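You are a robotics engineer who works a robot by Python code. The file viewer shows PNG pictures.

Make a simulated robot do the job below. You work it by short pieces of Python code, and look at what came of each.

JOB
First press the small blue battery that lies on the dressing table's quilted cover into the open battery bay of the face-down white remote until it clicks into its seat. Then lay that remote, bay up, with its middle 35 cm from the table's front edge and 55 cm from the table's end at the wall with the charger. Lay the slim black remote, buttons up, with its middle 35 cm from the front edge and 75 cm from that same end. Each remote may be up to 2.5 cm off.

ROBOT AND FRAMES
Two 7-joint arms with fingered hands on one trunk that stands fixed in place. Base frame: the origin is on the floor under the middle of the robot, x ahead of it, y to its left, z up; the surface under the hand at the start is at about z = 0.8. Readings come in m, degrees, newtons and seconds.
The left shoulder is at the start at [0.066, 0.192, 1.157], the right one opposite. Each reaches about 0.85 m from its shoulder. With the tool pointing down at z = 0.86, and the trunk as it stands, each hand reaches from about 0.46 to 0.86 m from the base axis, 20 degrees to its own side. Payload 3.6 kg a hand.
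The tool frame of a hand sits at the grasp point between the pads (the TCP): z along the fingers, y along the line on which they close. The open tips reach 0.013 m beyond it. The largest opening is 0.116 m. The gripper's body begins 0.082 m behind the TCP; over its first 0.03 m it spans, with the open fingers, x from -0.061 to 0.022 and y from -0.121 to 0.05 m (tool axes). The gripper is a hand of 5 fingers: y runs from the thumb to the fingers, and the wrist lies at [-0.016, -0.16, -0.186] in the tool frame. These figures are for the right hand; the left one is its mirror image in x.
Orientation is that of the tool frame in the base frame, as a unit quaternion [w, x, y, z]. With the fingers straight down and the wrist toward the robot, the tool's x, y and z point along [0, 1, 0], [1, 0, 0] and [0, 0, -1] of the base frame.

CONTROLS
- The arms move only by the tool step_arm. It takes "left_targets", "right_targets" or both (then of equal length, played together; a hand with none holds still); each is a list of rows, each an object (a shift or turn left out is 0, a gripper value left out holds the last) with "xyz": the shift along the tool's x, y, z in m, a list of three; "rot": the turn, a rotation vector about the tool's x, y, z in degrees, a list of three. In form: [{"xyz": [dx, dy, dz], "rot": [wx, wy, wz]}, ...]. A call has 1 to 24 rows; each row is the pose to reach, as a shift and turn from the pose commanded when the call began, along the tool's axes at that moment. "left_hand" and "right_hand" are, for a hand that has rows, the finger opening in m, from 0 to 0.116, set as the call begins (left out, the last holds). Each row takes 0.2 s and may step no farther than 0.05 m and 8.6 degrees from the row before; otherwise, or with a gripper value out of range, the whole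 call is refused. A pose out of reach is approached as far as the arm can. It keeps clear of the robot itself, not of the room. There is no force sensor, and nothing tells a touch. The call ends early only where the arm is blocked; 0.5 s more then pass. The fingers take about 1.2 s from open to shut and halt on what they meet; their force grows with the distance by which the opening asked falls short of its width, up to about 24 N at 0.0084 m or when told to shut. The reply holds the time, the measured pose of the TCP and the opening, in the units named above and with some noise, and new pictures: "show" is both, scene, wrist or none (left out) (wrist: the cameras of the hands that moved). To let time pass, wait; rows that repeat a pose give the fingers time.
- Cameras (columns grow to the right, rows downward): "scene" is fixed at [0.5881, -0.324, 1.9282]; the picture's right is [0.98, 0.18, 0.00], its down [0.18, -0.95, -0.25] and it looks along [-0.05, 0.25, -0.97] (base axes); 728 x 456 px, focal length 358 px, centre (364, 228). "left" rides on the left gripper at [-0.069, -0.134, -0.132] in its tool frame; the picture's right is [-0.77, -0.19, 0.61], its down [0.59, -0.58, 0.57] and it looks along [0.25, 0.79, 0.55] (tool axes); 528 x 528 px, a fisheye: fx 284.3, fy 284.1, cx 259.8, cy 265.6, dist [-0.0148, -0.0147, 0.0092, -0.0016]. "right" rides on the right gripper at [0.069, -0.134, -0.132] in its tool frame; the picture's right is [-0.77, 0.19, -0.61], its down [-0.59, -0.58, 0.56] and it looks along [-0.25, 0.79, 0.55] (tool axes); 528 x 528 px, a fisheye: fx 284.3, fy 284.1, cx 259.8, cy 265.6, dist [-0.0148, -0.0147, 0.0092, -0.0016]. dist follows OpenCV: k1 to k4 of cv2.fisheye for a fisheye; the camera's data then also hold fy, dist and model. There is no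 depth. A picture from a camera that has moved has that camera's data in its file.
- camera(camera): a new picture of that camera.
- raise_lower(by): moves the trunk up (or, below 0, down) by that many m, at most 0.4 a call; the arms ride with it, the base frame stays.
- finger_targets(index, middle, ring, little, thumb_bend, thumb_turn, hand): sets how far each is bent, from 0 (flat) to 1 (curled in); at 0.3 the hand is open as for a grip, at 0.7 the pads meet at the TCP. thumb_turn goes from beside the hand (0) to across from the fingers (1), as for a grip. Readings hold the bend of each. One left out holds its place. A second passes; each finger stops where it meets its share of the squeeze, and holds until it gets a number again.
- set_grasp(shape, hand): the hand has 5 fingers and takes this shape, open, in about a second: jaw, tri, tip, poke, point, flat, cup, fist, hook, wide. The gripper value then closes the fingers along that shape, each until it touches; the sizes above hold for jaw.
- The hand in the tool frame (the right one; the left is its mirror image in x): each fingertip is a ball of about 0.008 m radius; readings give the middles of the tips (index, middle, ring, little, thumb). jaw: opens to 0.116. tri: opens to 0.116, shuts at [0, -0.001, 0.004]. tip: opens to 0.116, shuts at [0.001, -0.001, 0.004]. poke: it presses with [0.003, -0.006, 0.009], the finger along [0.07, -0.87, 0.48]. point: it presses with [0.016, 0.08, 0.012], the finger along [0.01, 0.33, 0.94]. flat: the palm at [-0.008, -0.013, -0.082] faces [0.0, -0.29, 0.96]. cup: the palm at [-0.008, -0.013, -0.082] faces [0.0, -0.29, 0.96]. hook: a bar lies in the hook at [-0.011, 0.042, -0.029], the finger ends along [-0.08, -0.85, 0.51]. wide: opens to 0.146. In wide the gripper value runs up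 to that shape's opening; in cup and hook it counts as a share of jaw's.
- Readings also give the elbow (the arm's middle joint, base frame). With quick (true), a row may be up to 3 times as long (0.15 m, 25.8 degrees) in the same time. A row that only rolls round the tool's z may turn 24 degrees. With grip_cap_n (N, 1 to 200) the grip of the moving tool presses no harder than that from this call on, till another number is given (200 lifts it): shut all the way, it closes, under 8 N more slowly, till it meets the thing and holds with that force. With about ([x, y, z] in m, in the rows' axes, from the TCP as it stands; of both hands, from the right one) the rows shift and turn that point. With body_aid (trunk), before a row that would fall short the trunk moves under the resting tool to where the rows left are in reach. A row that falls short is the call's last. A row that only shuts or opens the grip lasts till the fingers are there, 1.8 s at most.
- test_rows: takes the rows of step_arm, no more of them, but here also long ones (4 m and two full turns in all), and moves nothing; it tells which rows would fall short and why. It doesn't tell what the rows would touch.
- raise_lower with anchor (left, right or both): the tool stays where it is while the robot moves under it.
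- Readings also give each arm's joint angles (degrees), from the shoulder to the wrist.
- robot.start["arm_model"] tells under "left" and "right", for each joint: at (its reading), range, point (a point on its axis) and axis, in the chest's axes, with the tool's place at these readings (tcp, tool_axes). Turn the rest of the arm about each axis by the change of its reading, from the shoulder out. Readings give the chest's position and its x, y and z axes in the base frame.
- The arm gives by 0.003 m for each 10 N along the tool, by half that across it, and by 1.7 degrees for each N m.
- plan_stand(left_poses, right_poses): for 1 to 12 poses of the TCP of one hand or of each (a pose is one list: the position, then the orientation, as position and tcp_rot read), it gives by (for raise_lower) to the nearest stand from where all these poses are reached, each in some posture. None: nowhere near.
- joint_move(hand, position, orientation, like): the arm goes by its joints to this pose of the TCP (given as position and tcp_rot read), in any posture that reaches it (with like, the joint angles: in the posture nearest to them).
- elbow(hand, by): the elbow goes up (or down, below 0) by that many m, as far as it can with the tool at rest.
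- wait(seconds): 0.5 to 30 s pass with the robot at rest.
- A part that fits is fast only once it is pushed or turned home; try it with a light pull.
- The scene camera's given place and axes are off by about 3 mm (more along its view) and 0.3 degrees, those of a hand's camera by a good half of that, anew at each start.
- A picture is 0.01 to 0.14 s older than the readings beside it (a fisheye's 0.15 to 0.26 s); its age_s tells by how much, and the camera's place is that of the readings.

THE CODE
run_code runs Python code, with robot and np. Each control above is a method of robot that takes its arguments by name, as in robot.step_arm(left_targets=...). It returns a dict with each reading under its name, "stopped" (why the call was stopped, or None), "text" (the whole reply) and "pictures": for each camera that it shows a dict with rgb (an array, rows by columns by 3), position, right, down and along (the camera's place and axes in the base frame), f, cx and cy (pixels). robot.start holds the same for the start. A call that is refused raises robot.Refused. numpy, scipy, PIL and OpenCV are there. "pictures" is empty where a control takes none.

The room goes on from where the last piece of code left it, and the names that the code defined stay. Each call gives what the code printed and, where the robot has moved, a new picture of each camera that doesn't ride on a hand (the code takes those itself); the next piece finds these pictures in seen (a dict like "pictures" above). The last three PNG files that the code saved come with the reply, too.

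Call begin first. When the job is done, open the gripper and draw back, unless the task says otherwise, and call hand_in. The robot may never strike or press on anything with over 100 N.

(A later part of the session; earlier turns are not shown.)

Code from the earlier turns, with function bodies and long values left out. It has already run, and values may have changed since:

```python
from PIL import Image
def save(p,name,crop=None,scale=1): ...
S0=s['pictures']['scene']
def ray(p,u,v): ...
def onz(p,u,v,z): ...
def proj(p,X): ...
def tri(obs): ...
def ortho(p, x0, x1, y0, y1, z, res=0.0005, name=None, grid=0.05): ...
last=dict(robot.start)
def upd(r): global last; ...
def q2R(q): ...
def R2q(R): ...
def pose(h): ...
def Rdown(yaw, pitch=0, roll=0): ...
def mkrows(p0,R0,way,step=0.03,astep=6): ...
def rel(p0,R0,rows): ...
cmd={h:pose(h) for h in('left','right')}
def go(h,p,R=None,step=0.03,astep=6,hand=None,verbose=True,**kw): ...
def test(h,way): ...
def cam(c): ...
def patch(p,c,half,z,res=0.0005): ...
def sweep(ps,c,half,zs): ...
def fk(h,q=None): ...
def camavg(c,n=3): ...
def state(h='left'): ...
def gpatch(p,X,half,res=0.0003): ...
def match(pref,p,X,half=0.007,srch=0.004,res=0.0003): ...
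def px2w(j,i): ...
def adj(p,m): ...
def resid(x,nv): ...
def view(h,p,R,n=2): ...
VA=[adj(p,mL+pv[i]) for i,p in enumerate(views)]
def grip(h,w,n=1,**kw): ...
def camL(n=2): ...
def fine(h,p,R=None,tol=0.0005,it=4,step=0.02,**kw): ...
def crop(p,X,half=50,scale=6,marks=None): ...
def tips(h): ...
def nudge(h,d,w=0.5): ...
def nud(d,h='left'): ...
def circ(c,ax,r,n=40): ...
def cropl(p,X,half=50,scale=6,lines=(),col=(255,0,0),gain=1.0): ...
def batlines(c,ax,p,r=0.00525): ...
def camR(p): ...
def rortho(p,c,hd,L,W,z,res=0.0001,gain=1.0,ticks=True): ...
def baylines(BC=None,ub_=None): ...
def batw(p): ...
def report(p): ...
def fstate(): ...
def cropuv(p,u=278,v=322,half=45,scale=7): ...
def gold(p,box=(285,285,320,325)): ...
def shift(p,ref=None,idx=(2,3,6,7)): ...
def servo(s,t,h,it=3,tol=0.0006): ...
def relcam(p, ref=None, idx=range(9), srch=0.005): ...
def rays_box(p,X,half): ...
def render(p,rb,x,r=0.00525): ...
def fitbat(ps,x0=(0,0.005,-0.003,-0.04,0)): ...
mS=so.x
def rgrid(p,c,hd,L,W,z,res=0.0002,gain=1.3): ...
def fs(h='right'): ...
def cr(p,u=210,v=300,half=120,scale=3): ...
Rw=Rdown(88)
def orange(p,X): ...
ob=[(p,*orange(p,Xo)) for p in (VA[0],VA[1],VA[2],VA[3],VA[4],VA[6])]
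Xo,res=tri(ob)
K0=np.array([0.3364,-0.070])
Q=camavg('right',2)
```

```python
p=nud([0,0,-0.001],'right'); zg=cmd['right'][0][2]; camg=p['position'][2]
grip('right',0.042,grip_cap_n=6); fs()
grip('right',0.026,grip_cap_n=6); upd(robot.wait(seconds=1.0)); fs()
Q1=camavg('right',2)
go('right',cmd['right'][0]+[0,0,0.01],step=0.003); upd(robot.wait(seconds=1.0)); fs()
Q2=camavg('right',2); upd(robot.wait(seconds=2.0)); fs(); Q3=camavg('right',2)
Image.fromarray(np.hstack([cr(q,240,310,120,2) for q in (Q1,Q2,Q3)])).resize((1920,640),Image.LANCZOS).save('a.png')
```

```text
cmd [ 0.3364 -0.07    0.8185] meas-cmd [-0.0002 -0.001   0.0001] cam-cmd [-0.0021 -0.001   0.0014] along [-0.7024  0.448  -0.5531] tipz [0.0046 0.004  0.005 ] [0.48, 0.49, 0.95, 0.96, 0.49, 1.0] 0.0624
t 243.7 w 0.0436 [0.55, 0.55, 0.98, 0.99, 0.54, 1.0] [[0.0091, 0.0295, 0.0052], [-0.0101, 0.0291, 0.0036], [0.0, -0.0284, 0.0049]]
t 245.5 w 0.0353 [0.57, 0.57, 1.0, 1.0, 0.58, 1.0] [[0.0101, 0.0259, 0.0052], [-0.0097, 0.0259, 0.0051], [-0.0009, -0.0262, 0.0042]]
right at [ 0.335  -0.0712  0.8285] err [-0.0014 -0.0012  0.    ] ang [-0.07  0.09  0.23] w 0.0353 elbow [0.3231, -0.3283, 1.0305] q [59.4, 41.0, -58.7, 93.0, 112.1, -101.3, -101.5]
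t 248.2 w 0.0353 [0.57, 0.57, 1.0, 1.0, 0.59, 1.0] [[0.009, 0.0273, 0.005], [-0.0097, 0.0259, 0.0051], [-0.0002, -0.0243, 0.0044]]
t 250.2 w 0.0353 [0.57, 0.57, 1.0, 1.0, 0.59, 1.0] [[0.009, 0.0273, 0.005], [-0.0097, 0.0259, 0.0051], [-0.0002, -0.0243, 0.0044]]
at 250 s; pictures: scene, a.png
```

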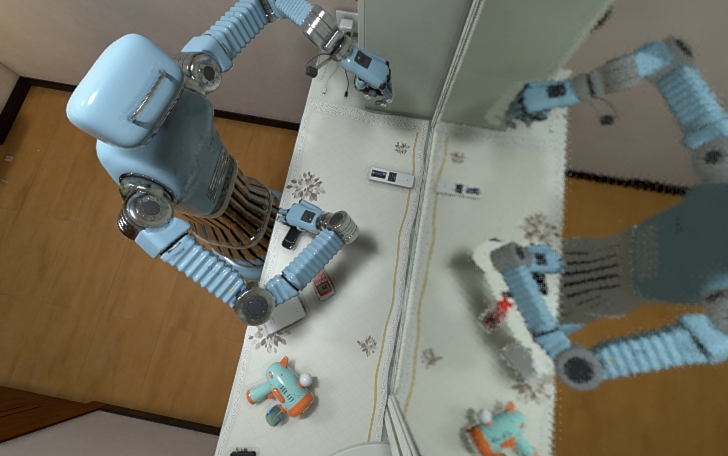

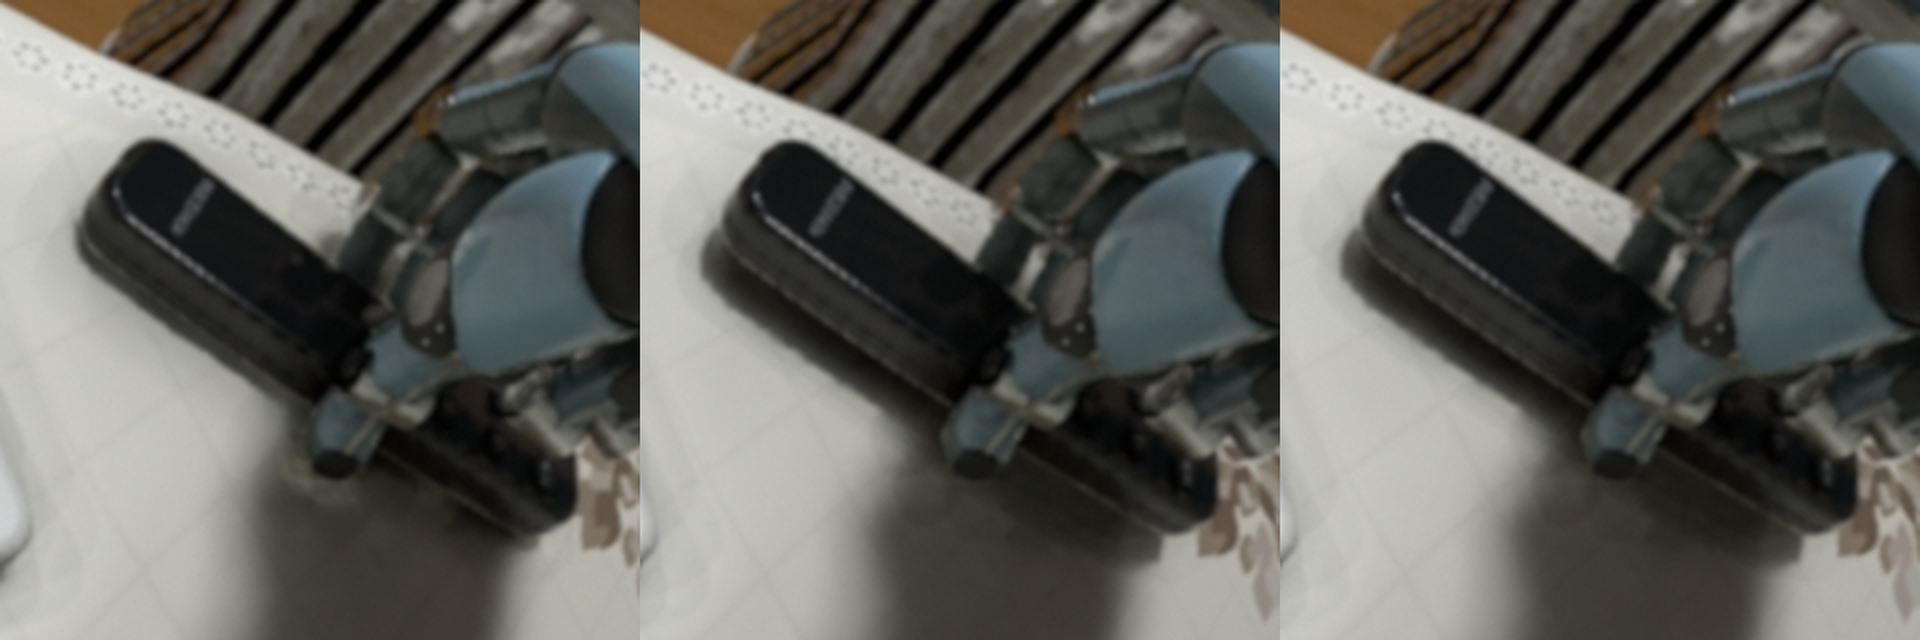

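```python
Kt=np.array([0.6005,-0.0525])
go('right',[*K0,0.85],step=0.006,verbose=False)
go('right',[0.46,-0.045,0.85],Rdown(122),step=0.012,astep=3.5,verbose=False); fs()
go('right',[*Kt,0.842],Rw,step=0.012,astep=3.5); fs()
go('right',[*Kt,0.822],step=0.004); upd(robot.wait(seconds=0.5))
for i in range(3):
    p=nud([0,0,-0.0014],'right'); print(p['position'][2]-camg)
save(p,'r.png',scale=2)
```

```text
t 254.3 w 0.0352 [0.57, 0.57, 1.0, 1.0, 0.59, 1.0] [[0.009, 0.0273, 0.005], [-0.0097, 0.0259, 0.0051], [-0.0002, -0.0243, 0.0044]]
right at [ 0.5998 -0.0516  0.8436] err [-0.0007  0.0009  0.0016] ang [0.   0.11 0.17] w 0.0352 elbow [0.3395, -0.3104, 1.0519] q [64.4, 38.6, -48.8, 57.4, 110.9, -68.2, -72.7]
t 257.3 w 0.0352 [0.57, 0.57, 1.0, 1.0, 0.59, 1.0] [[0.009, 0.0273, 0.005], [-0.0097, 0.0259, 0.0051], [-0.0002, -0.0243, 0.0044]]
right at [ 0.5998 -0.0525  0.8219] err [-0.0007  0.     -0.0001] ang [0.   0.11 0.17] w 0.0352 elbow [0.3379, -0.305, 1.0421] q [63.3, 36.9, -48.6, 54.5, 110.5, -67.9, -75.6]
cmd [ 0.6005 -0.0525  0.8206] meas-cmd [ 0.0002 -0.0002 -0.0014] cam-cmd [-0.0007  0.0002 -0.0006] along [ 0.2723  0.786  -0.555 ] tipz [0.005  0.0051 0.0044] [0.57, 0.57, 1.0, 1.0, 0.59, 1.0] 0.0352
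9.999999999998899e-05
cmd [ 0.6005 -0.0525  0.8192] meas-cmd [-0.0005  0.0001 -0.0014] cam-cmd [-0.002   0.0003  0.0009] along [ 0.2715  0.7863 -0.555 ] tipz [0.005  0.0051 0.0044] [0.57, 0.57, 1.0, 1.0, 0.59, 1.0] 0.0352
0.00019999999999997797
cmd [ 0.6005 -0.0525  0.8178] meas-cmd [-0.0002 -0.0002 -0.    ] cam-cmd [-0.0007 -0.0005 -0.0001] along [ 0.2726  0.7868 -0.5539] tipz [0.005  0.0051 0.0044] [0.57, 0.57, 1.0, 1.0, 0.59, 1.0] 0.0352
-0.0021999999999999797
at 262 s; pictures: scene, r.png
```

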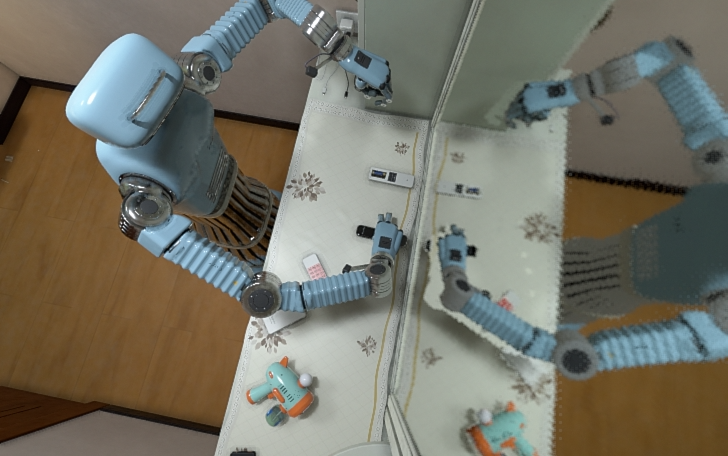

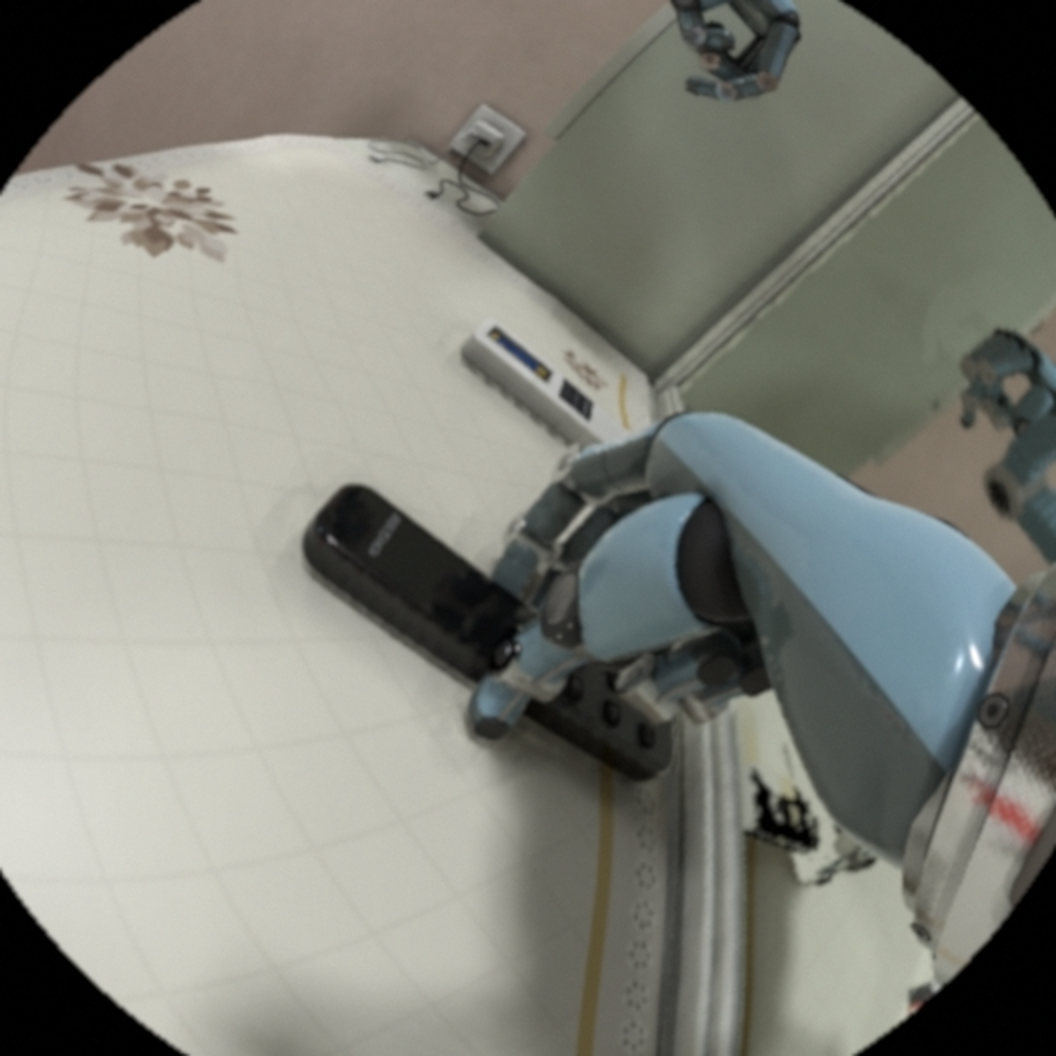

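```python
grip('right',0.046); grip('right',0.06); upd(robot.wait(seconds=0.5)); fs()
go('right',cmd['right'][0]+[0,0,0.06],step=0.008,verbose=False)
go('right',[0.57,-0.08,0.94],Rdown(70,10),step=0.02,verbose=False); upd(robot.wait(seconds=0.6)); Q=camavg('right',2)
go('right',[0.54,-0.16,0.99],Rdown(40),astep=5,verbose=False)
go('right',[0.53,-0.25,1.03],Rdown(10),astep=5)
upd(robot.set_grasp(shape='jaw',hand='right')); grip('right',0.116)
go('left',[0.52,0.25,1.05],Rdown(-10),verbose=False)
upd(robot.set_grasp(shape='jaw',hand='left')); grip('left',0.116)
upd(robot.wait(seconds=2)); print(last['left_width'],last['right_width'])
Sraw=camavg('scene',4); S=adj(Sraw,mS)
Image.fromarray(np.hstack([ortho(S,0.48,0.72,-0.12,0.22,0.825,0.0004),ortho(Q,0.48,0.72,-0.12,0.22,0.825,0.0004)])).save('o.png')
a=ortho(adj(S0,mS),0.2,0.75,-0.75,0.75,0.81,0.001,grid=0.1); b=ortho(S,0.2,0.75,-0.75,0.75,0.81,0.001,grid=0.1)
Image.fromarray(np.vstack([a,b])).save('b.png')
```

```text
t 265.0 w 0.0551 [0.51, 0.5, 0.99, 1.0, 0.51, 1.0] [[0.008, 0.0357, 0.0039], [-0.0083, 0.0363, 0.005], [0.0003, -0.0346, 0.0047]]
right at [ 0.5296 -0.2519  1.0294] err [-0.0004 -0.0019 -0.0006] ang [ 0.25 -0.06  0.23] w 0.0594 elbow [0.1556, -0.4879, 1.2174] q [55.4, 95.8, -41.3, 125.8, 66.8, -52.1, 48.9]
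0.1157 0.116
at 278 s; pictures: scene, o.png, b.png
```

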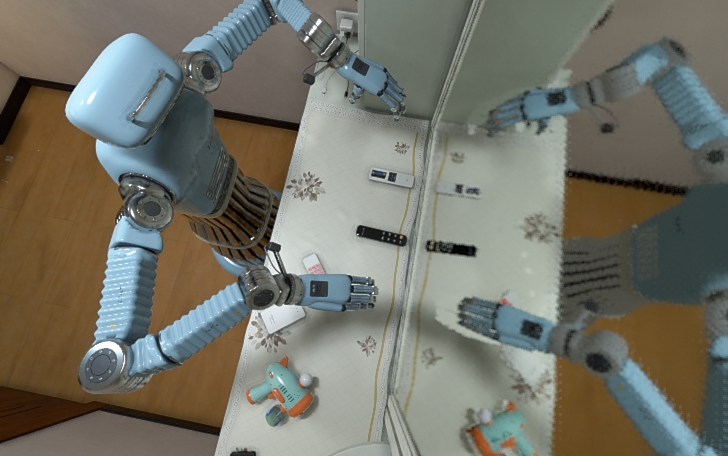

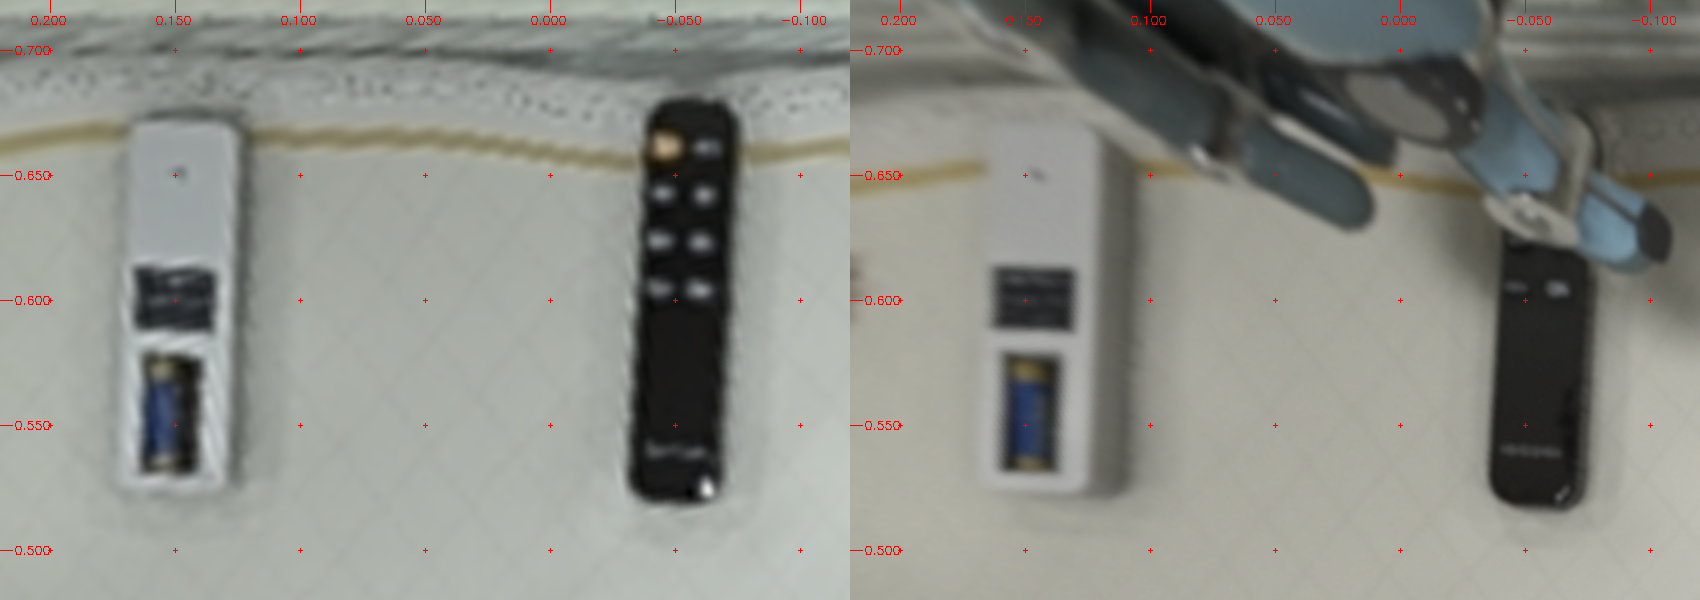

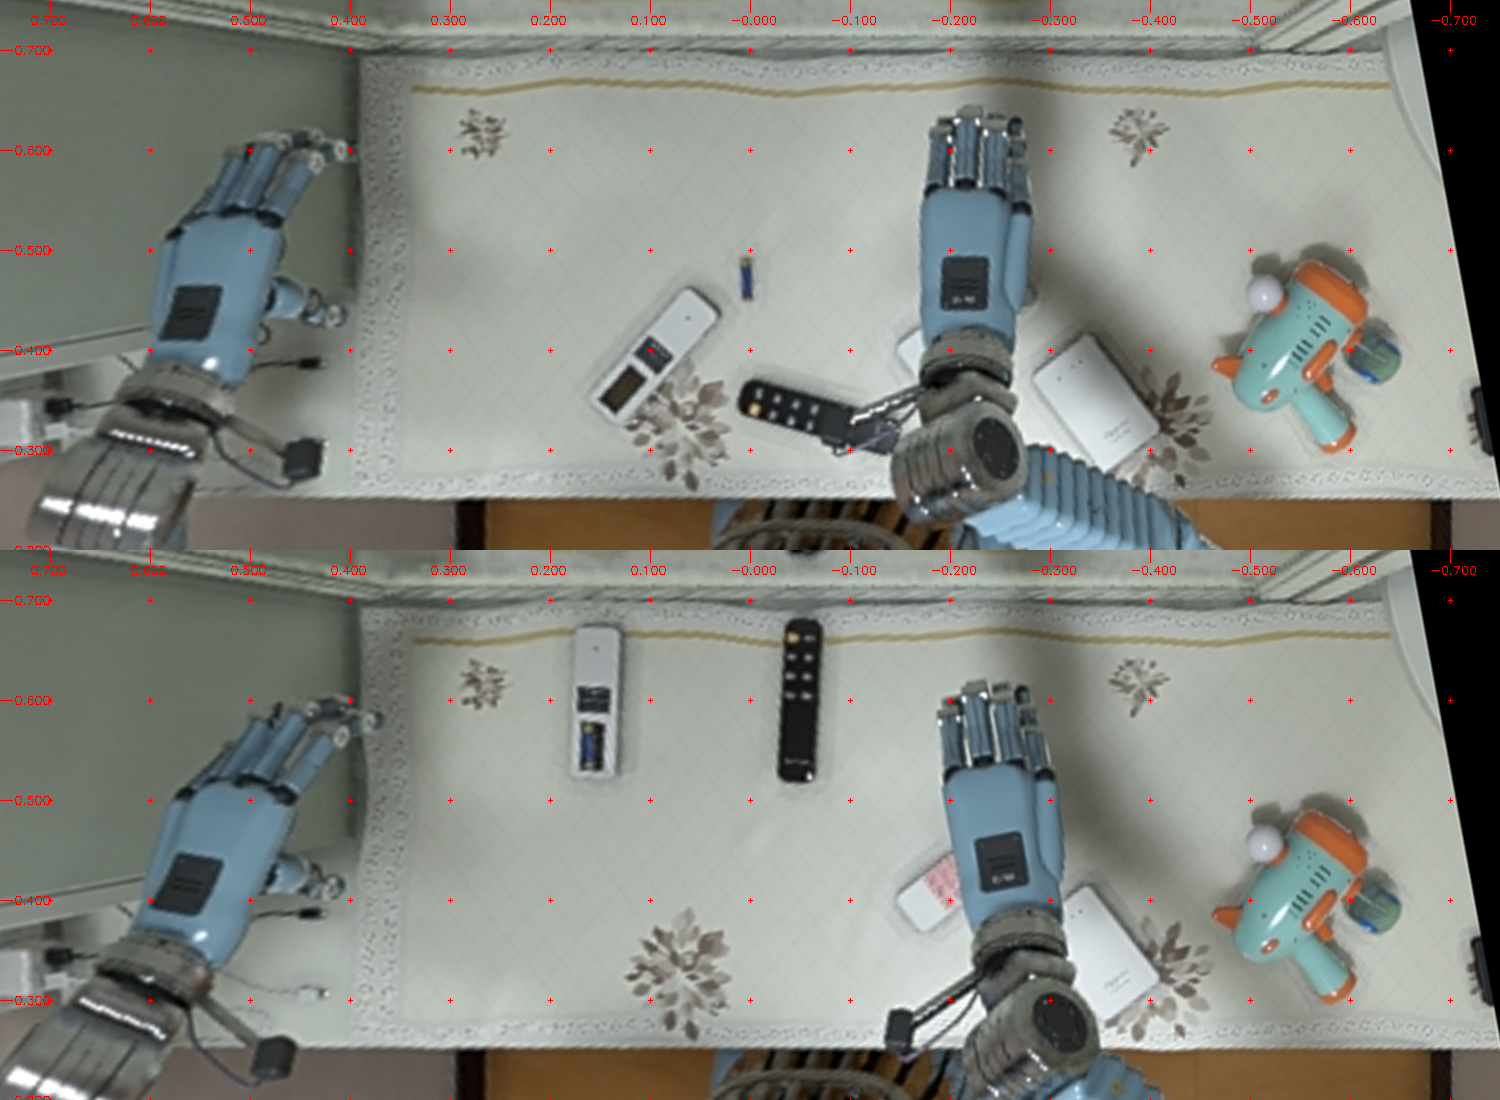

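Request:
hand_in()

```text
Handed in.
```

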